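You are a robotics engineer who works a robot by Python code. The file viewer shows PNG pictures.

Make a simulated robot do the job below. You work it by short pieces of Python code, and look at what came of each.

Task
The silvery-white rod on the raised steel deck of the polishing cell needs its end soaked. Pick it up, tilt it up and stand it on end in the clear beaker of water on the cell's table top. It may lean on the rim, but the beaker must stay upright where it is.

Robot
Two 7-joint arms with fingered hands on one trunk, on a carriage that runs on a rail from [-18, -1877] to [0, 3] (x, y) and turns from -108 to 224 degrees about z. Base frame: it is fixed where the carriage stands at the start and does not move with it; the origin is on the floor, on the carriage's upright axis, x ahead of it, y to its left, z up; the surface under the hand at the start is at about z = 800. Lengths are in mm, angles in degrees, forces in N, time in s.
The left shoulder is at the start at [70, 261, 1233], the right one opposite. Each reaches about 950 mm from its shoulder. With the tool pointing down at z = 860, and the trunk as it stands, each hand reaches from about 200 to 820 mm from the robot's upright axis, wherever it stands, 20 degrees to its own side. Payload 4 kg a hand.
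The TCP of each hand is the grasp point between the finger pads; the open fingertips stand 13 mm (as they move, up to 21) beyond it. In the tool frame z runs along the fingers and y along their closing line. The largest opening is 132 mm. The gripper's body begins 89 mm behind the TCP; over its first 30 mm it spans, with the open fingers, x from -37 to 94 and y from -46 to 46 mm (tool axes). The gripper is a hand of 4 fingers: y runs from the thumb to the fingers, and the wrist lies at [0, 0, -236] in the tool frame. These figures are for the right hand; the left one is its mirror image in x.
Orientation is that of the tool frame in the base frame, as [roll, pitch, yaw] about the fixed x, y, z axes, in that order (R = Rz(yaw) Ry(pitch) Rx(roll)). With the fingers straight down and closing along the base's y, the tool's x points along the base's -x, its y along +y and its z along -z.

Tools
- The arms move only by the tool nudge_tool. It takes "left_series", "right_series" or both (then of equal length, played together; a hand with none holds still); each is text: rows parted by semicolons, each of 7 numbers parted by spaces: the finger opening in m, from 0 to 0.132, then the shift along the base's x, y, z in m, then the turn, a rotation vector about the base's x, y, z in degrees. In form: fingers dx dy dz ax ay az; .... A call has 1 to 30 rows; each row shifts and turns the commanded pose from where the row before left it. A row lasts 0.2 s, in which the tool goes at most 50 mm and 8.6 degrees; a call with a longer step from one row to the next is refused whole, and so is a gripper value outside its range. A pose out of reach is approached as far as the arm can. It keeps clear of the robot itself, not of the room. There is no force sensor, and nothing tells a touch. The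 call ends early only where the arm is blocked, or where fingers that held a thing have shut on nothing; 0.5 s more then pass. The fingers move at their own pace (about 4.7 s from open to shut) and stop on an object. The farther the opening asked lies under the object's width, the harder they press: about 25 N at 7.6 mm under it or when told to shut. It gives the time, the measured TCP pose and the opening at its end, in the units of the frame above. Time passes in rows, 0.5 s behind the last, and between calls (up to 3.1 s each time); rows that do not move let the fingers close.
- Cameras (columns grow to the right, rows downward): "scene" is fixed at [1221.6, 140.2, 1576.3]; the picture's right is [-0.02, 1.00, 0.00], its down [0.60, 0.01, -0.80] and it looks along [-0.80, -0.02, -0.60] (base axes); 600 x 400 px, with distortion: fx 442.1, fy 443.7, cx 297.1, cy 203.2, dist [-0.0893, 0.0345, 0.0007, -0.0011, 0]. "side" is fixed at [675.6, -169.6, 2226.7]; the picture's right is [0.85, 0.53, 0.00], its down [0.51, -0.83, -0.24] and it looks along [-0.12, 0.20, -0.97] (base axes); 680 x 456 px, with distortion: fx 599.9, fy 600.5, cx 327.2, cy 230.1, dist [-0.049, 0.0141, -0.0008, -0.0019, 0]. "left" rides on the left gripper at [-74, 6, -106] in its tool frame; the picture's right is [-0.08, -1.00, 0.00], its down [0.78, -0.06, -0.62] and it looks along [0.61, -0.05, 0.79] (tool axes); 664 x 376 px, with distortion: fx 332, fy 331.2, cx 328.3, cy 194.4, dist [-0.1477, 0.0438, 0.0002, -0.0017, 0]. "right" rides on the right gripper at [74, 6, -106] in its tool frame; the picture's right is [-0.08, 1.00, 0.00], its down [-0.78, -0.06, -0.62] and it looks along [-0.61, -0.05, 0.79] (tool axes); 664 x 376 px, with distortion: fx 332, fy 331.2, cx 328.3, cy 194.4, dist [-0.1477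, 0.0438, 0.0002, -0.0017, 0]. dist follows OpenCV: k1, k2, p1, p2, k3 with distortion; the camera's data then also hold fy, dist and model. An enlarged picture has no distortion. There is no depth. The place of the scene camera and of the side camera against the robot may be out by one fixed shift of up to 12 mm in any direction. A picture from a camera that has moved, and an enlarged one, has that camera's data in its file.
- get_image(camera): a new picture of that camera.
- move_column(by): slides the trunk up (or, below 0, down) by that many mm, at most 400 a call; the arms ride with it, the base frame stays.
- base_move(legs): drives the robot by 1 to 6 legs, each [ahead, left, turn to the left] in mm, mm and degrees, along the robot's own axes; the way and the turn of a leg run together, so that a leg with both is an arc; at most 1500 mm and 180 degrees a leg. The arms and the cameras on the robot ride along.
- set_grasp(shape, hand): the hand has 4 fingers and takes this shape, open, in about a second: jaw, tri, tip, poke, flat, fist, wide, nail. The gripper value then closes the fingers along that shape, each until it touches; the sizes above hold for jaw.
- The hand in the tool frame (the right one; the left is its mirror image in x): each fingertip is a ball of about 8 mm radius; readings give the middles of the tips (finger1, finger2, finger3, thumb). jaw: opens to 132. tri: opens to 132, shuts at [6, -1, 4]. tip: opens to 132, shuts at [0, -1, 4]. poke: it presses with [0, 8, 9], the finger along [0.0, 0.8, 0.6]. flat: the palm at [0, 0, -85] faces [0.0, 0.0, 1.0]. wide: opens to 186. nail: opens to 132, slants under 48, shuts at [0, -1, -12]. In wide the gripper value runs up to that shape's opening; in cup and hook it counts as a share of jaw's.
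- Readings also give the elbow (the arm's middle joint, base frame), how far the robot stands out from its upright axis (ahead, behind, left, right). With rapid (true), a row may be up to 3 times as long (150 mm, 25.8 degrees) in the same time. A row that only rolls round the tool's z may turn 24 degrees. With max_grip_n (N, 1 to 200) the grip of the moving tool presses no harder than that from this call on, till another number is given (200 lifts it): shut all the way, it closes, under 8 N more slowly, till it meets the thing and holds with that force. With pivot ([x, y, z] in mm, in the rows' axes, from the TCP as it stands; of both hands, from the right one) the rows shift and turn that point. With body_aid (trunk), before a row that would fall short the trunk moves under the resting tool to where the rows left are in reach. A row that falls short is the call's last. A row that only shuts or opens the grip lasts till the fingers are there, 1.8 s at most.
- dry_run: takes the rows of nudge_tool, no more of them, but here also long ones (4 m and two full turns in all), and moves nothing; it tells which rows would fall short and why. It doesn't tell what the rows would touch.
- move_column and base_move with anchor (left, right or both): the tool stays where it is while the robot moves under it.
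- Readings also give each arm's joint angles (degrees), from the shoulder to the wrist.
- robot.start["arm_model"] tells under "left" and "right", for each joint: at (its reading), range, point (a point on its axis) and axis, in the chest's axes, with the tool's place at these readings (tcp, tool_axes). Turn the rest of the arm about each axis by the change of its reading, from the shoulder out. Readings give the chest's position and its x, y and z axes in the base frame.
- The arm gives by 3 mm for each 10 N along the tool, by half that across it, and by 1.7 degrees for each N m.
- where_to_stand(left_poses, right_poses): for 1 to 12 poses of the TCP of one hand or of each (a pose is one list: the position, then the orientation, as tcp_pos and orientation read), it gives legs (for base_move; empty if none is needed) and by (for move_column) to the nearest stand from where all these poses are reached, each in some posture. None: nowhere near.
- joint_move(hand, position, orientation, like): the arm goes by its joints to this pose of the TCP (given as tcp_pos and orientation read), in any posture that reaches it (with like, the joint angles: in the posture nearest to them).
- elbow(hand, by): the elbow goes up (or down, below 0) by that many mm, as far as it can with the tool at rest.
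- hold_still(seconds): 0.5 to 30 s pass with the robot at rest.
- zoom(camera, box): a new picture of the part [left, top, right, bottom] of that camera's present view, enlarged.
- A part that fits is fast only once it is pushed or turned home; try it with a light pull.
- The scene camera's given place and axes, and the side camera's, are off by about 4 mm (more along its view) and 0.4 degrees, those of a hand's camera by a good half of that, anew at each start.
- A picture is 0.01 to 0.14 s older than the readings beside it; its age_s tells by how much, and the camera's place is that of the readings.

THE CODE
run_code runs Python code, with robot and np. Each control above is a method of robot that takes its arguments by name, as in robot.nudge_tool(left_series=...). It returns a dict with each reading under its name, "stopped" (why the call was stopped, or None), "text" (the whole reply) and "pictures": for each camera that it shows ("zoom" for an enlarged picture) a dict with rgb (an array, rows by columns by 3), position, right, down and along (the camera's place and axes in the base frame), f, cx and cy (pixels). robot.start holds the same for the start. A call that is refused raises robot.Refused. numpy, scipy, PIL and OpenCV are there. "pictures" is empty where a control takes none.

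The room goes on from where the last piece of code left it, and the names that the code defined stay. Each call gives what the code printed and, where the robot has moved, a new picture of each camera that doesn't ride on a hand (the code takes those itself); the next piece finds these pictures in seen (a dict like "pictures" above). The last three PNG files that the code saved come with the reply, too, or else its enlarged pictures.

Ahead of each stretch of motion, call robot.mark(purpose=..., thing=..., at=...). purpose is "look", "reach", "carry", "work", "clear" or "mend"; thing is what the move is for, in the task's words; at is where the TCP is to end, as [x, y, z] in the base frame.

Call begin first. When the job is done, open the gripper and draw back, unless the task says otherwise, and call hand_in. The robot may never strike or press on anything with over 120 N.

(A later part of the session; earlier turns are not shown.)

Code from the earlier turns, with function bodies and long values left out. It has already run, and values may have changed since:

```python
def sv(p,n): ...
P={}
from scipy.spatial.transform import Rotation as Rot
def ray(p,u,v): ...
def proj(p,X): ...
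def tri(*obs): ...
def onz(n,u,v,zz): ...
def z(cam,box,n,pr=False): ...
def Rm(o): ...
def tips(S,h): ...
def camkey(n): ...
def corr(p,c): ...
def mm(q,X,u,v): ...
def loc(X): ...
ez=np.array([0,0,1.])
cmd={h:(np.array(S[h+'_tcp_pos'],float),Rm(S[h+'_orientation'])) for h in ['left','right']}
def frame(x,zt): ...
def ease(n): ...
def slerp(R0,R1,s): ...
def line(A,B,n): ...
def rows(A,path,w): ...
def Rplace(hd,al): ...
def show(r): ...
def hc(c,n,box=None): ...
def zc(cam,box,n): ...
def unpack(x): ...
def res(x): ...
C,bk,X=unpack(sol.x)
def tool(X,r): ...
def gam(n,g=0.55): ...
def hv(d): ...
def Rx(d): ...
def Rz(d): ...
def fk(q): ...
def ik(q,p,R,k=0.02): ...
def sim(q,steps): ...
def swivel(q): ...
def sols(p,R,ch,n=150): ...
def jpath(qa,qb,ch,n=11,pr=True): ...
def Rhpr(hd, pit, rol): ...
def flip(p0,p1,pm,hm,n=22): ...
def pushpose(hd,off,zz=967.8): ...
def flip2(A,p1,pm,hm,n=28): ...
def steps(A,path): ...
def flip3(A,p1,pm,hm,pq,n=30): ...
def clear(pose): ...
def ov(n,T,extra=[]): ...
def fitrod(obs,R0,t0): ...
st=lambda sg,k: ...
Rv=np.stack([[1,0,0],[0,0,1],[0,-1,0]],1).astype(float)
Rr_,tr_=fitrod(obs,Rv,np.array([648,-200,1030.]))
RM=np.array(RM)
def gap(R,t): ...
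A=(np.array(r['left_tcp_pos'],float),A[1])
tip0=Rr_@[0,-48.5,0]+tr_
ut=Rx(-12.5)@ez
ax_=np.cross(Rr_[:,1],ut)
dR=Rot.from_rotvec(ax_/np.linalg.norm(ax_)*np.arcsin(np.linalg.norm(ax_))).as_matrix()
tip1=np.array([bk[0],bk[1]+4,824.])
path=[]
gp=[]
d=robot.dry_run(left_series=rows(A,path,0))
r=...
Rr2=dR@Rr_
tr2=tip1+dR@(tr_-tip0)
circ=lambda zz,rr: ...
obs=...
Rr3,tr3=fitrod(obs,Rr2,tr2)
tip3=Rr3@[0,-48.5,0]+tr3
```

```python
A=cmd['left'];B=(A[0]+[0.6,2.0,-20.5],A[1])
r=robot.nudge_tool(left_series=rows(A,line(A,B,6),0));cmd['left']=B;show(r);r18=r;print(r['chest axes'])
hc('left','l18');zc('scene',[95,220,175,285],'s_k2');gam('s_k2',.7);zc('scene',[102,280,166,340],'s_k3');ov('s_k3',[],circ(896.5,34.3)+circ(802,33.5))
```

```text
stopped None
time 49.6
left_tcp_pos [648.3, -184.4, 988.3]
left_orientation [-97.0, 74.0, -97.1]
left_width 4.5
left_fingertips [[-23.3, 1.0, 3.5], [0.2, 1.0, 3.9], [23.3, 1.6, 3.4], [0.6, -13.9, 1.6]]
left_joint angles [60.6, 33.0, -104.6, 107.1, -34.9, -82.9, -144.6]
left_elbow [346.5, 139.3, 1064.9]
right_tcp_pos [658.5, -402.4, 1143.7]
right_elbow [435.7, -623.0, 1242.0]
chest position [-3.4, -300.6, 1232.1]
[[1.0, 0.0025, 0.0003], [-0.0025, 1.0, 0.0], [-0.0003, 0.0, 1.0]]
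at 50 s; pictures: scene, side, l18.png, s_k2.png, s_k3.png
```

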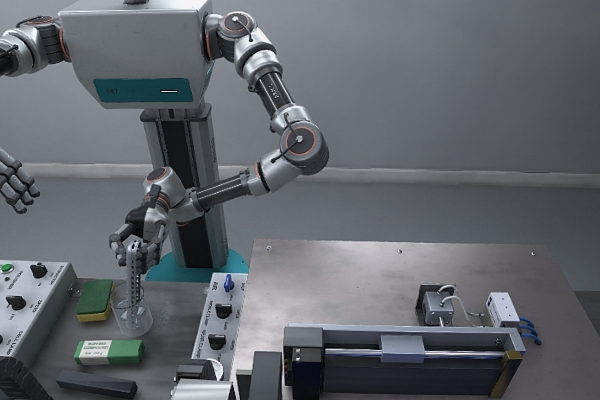

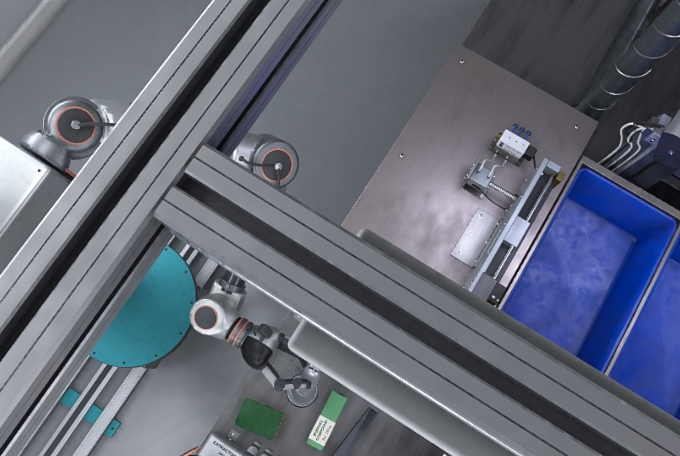

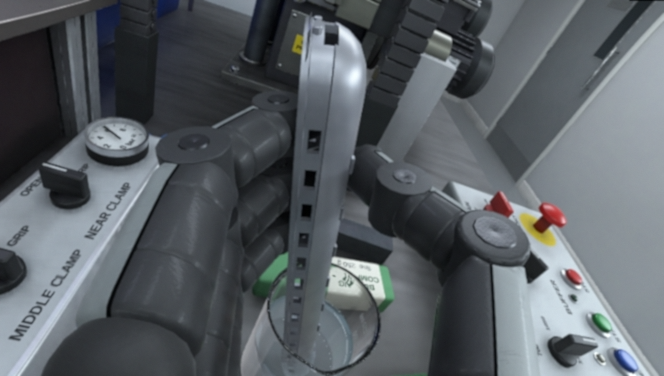

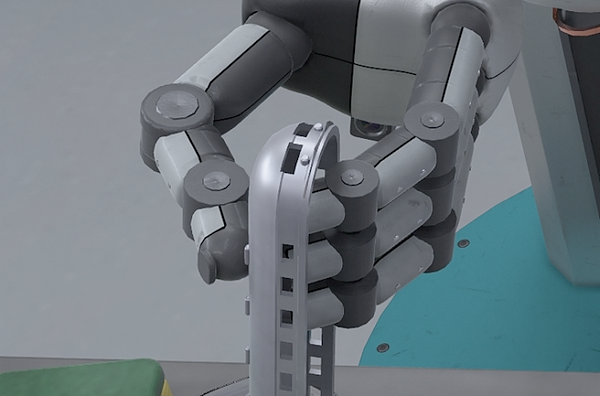

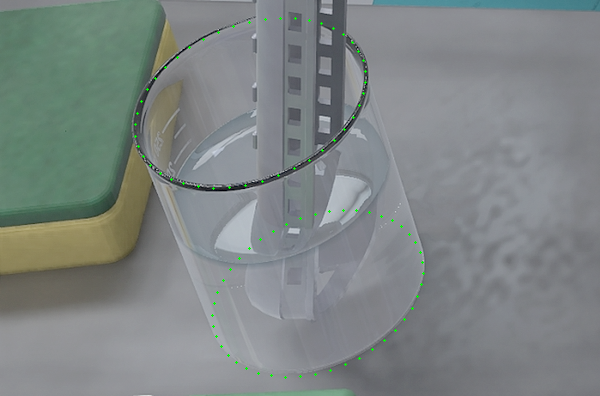

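```python
A=cmd['left'];B=(A[0]+[0,0,0.8],A[1])
robot.mark(purpose='clear',thing='silvery-white rod',at=[530.,-182.,1015.])
ws=[12,16,20,24,28,33,38,43,48,53,58,64]
r=robot.nudge_tool(left_series=rows(A,[B]*len(ws),ws));cmd['left']=B;show(r);r19=r;print(r['chest axes'])
hc('left','l19');zc('scene',[85,220,185,342],'s_m2');gam('s_m2',.7);zc('side',[270,350,340,415],'d_m1')
```

```text
stopped None
time 55.0
left_tcp_pos [647.2, -184.0, 989.0]
left_orientation [-97.3, 74.0, -97.3]
left_width 62.8
left_fingertips [[-22.9, 40.2, 5.2], [0.0, 40.3, 6.5], [23.5, 40.2, 5.0], [0.2, -41.1, 3.7]]
left_joint angles [60.6, 33.0, -104.6, 107.1, -34.9, -82.9, -144.5]
left_elbow [346.5, 139.3, 1064.9]
right_tcp_pos [658.7, -402.5, 1143.5]
right_elbow [435.7, -623.0, 1242.0]
chest position [-3.1, -300.6, 1232.0]
[[1.0, 0.0025, 0.0], [-0.0025, 1.0, 0.0], [0.0, 0.0, 1.0]]
at 55 s; pictures: scene, side, l19.png, s_m2.png, d_m1.png
```

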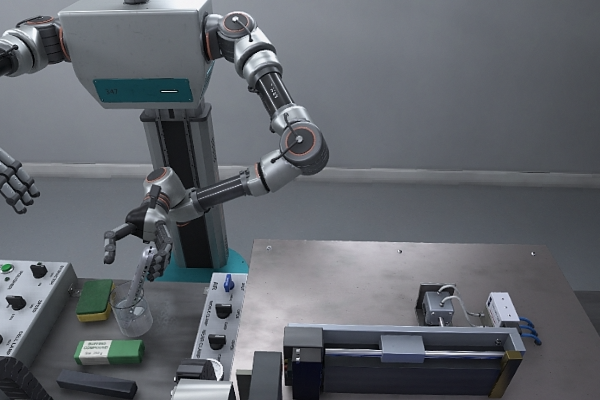

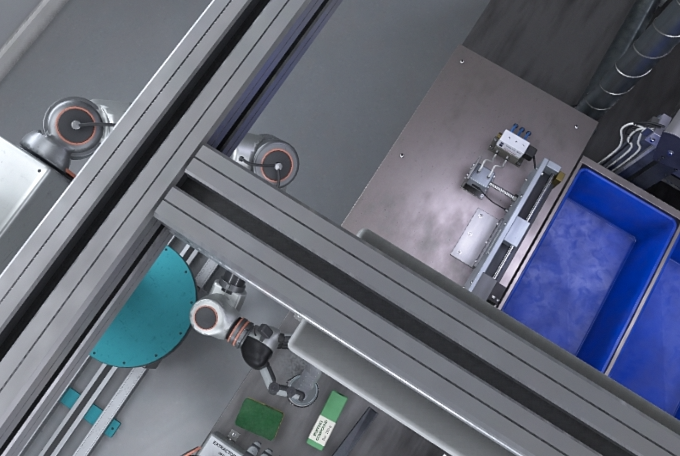

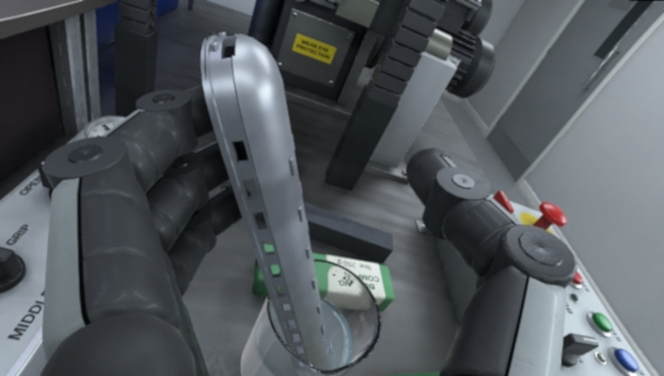

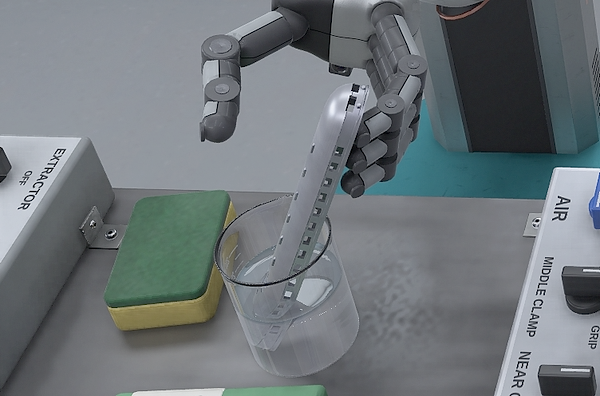

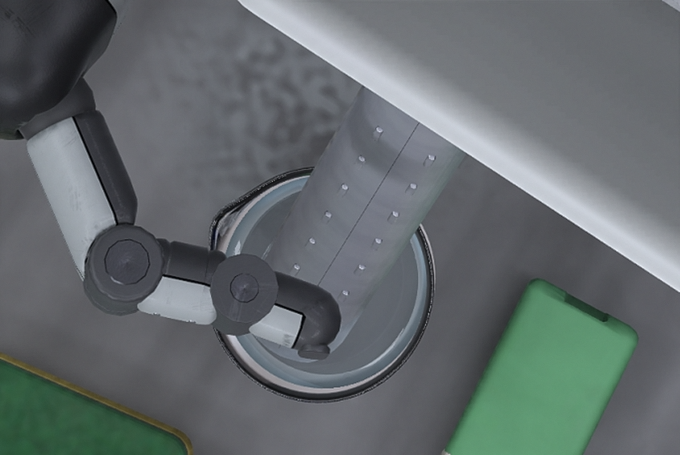

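```python
obs=[('d_m1',st(-1,5),378,131),('d_m1',st(1,5),431,158),('d_m1',st(-1,3),344,187),('d_m1',st(1,3),395,215),('d_m1',st(-1,0),295,268),('d_m1',st(1,0),345,294),
('s_m2',(6.8,188.5,3.5),363,103),('s_m2',(-6.8,188.5,3.5),365,85),('s_m2',st(1,5),306,155),('s_m2',st(1,3),294,197),('s_m2',st(1,2),287,218),('s_m2',st(1,1),281,238),('s_m2',st(1,0),274,257),
('l19',st(-1,5),293,166),('l19',st(-1,4),303,214),('l19',st(-1,3),311,254)]
Rr4,tr4=fitrod(obs,Rx(-24)@Rv,np.array([648,-215,848.]));tip4=Rr4@[0,-48.5,0]+tr4
print(Rr4,tip4,tip4[:2]-bk[:2],gap(Rr4,tr4),np.degrees(np.arccos(Rr4[2,1])))
X=RM@Rr4.T+tr4;m=X[:,2]<850;print('foot gap',32.6-np.linalg.norm(X[m,:2]-bk[:2],axis=1).max())
print('com',(Rr4@[0,71,11]+tr4)[:2]-bk[:2]);print('tips in rod frame',(tips(r,'left')-tr4)@Rr4)
zc('scene',[102,280,166,340],'s_m3');ov('s_m3',[],circ(896.5,34.3)+circ(802,33.5));zc('scene',[120,232,185,290],'s_m4');gam('s_m4',.7);hc('left','l19z',[130,20,400,376]);gam('l19z',.6)
```

```text
rms 1.535838765919146 sd [0.389 0.256 0.197 0.115 0.335 0.601]
[[ 0.989  0.026  0.145]
 [ 0.12   0.426 -0.897]
 [-0.085  0.905  0.418]] [ 642.205 -232.756  806.461] [ -5.824 -16.613] (np.float64(806.4), np.float64(0.6)) 25.238501439607806
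foot gap 1.8983158398011355
com [-1.176 24.383]
tips in rod frame [[  5.596 166.558  -1.62 ]
 [  7.212 143.967  -5.243]
 [  6.036 120.774  -9.144]
 [ -6.471 130.608  73.929]]
at 55 s; pictures: s_m3.png, s_m4.png, l19z.png
```

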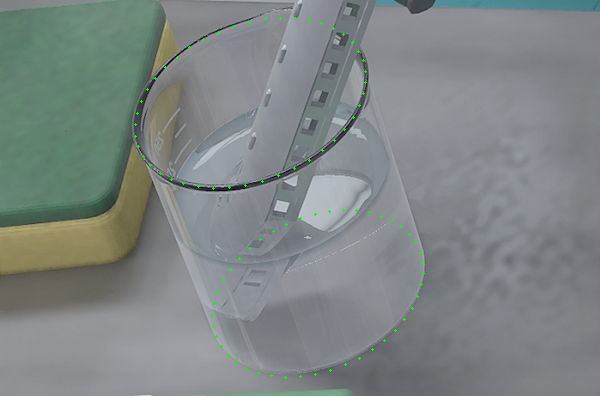

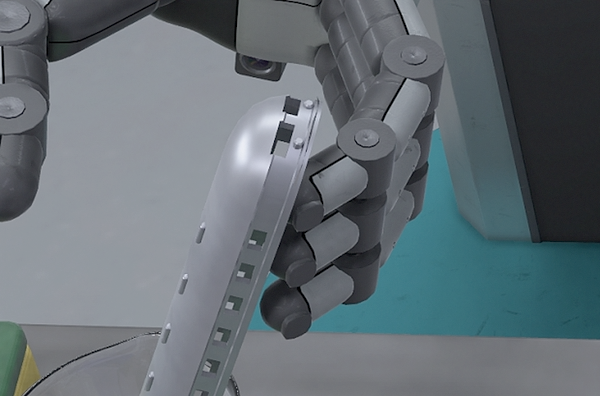

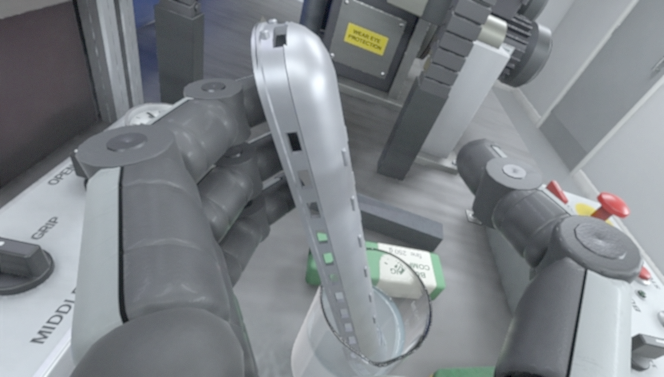

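```python
A=cmd['left']
ws=[68,72,76,80,85,90,95,100,105,110,115]
r=robot.nudge_tool(left_series=rows(A,[A]*len(ws),ws));show(r);r20=r
hc('left','l20');gam('l20',.7);zc('scene',[85,220,195,342],'s_n2');ov('s_n2',[],circ(896.5,34.3));zc('side',[270,350,340,415],'d_n1')
```

```text
stopped None
time 59.9
left_tcp_pos [647.2, -184.0, 989.0]
left_orientation [-97.3, 74.0, -97.3]
left_width 115.7
left_fingertips [[-22.6, 66.5, 4.9], [0.6, 66.2, 6.0], [23.0, 65.4, 5.6], [0.0, -66.7, 3.8]]
left_joint angles [60.6, 33.0, -104.6, 107.1, -34.9, -82.9, -144.5]
left_elbow [346.5, 139.3, 1064.9]
right_tcp_pos [658.8, -402.5, 1143.5]
right_elbow [435.7, -623.0, 1242.0]
chest position [-3.1, -300.6, 1232.0]
at 60 s; pictures: scene, side, l20.png, s_n2.png, d_n1.png
```

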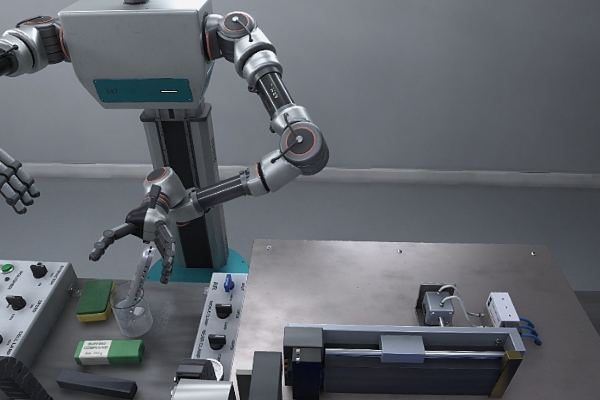

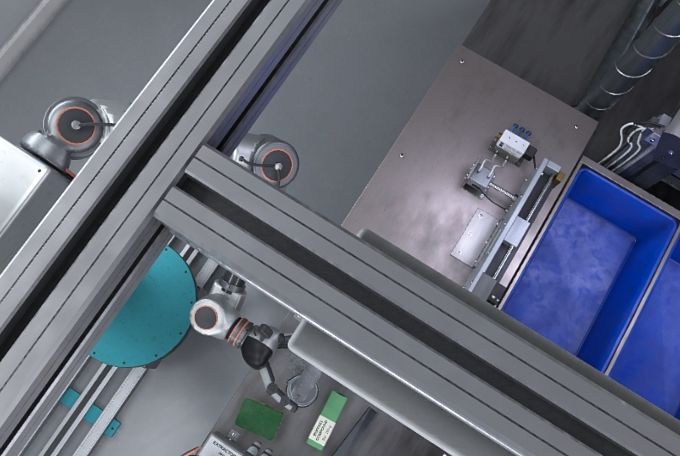

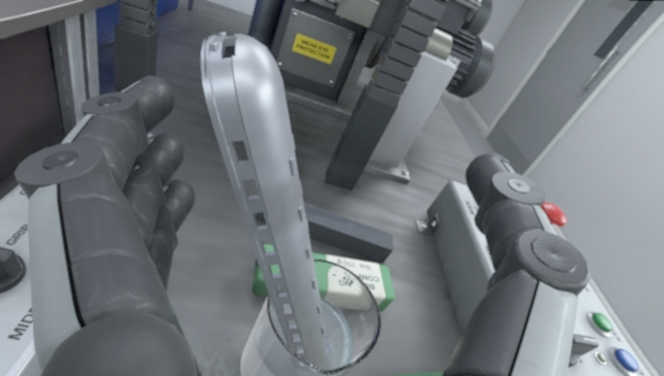

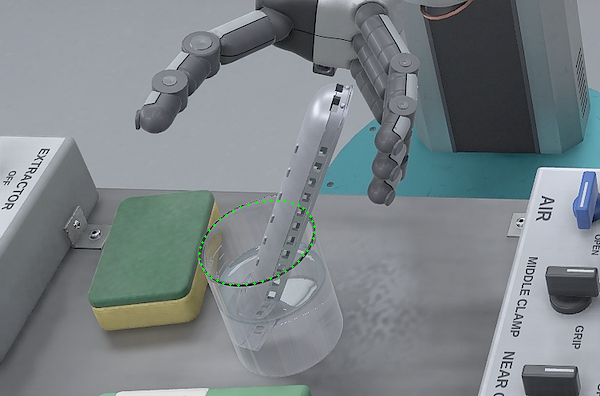

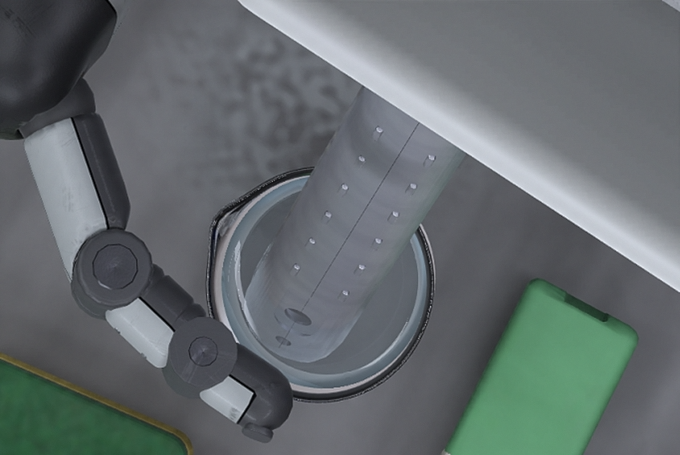

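```python
A=cmd['left'];B=(A[0]+[-120,6,22],A[1]);path=line(A,B,9)
d=robot.dry_run(left_series=rows(A,path,132));print(d['text'])
if d['text'].startswith('every row'):
    robot.mark(purpose='clear',thing='silvery-white rod',at=[float(v) for v in B[0].round(1)])
    r=robot.nudge_tool(left_series=rows(A,path,132));cmd['left']=B;show(r)
    hc('left','l21');gam('l21',.7);zc('scene',[0,220,300,400],'s_o');zc('side',[270,350,340,415],'d_o')
```

```text
every row is in reach
left fingertips at the last pose, as now bent (base frame): [[533.0, -108.0, 1014.0], [533.0, -114.0, 992.0], [532.0, -121.0, 970.0], [531.0, -242.0, 1028.0]]
stopped None
time 62.2
left_tcp_pos [526.8, -179.4, 1010.0]
left_orientation [-97.5, 74.1, -97.3]
left_width 131.6
left_fingertips [[-22.6, 73.6, 5.2], [0.2, 74.0, 5.1], [22.8, 73.5, 6.0], [0.7, -76.5, 4.4]]
left_joint angles [56.3, 35.6, -109.5, 126.2, -42.1, -99.6, -151.8]
left_elbow [327.4, 157.3, 1044.3]
right_tcp_pos [658.7, -402.5, 1143.6]
right_elbow [435.7, -623.0, 1242.0]
chest position [-3.1, -300.6, 1232.1]
at 62 s; pictures: scene, side, l21.png, s_o.png, d_o.png
```

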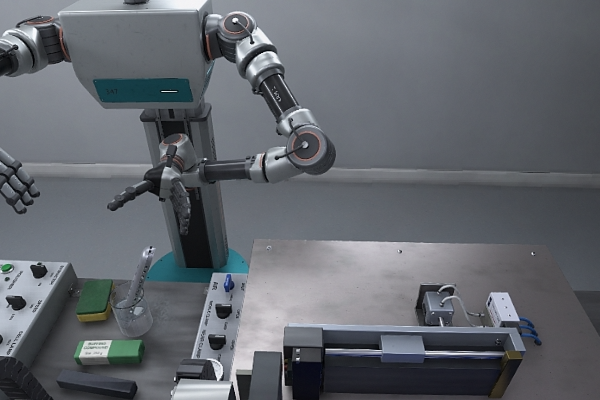

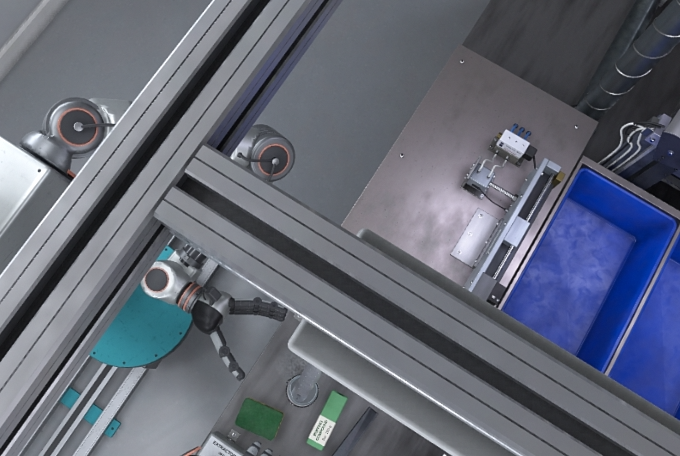

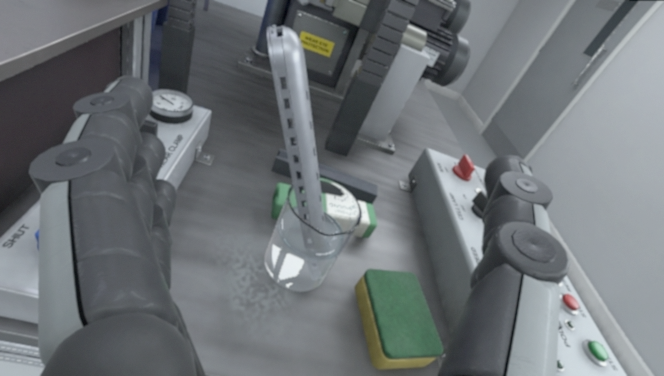

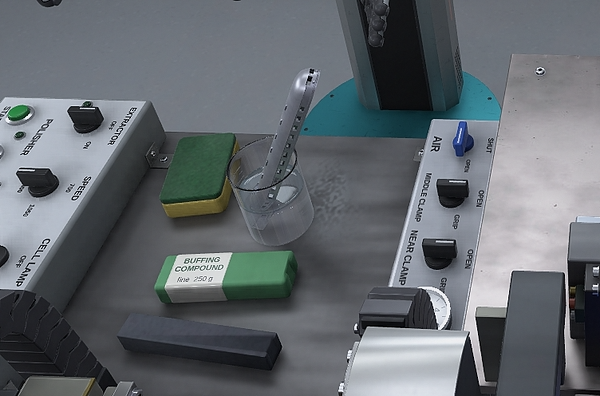

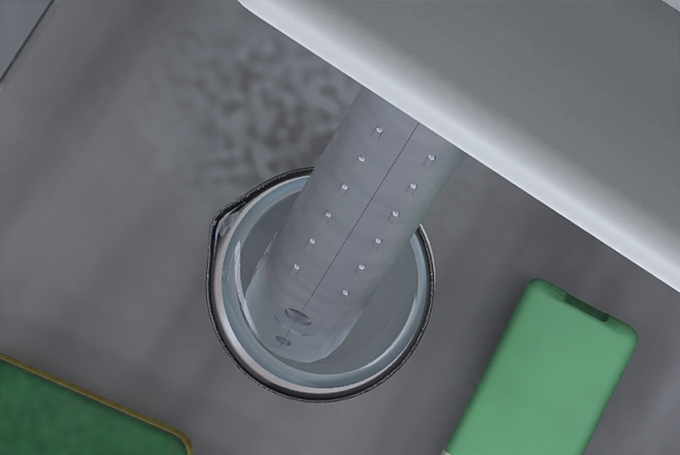

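Request:
hand_in()

```text
Handed in.
```

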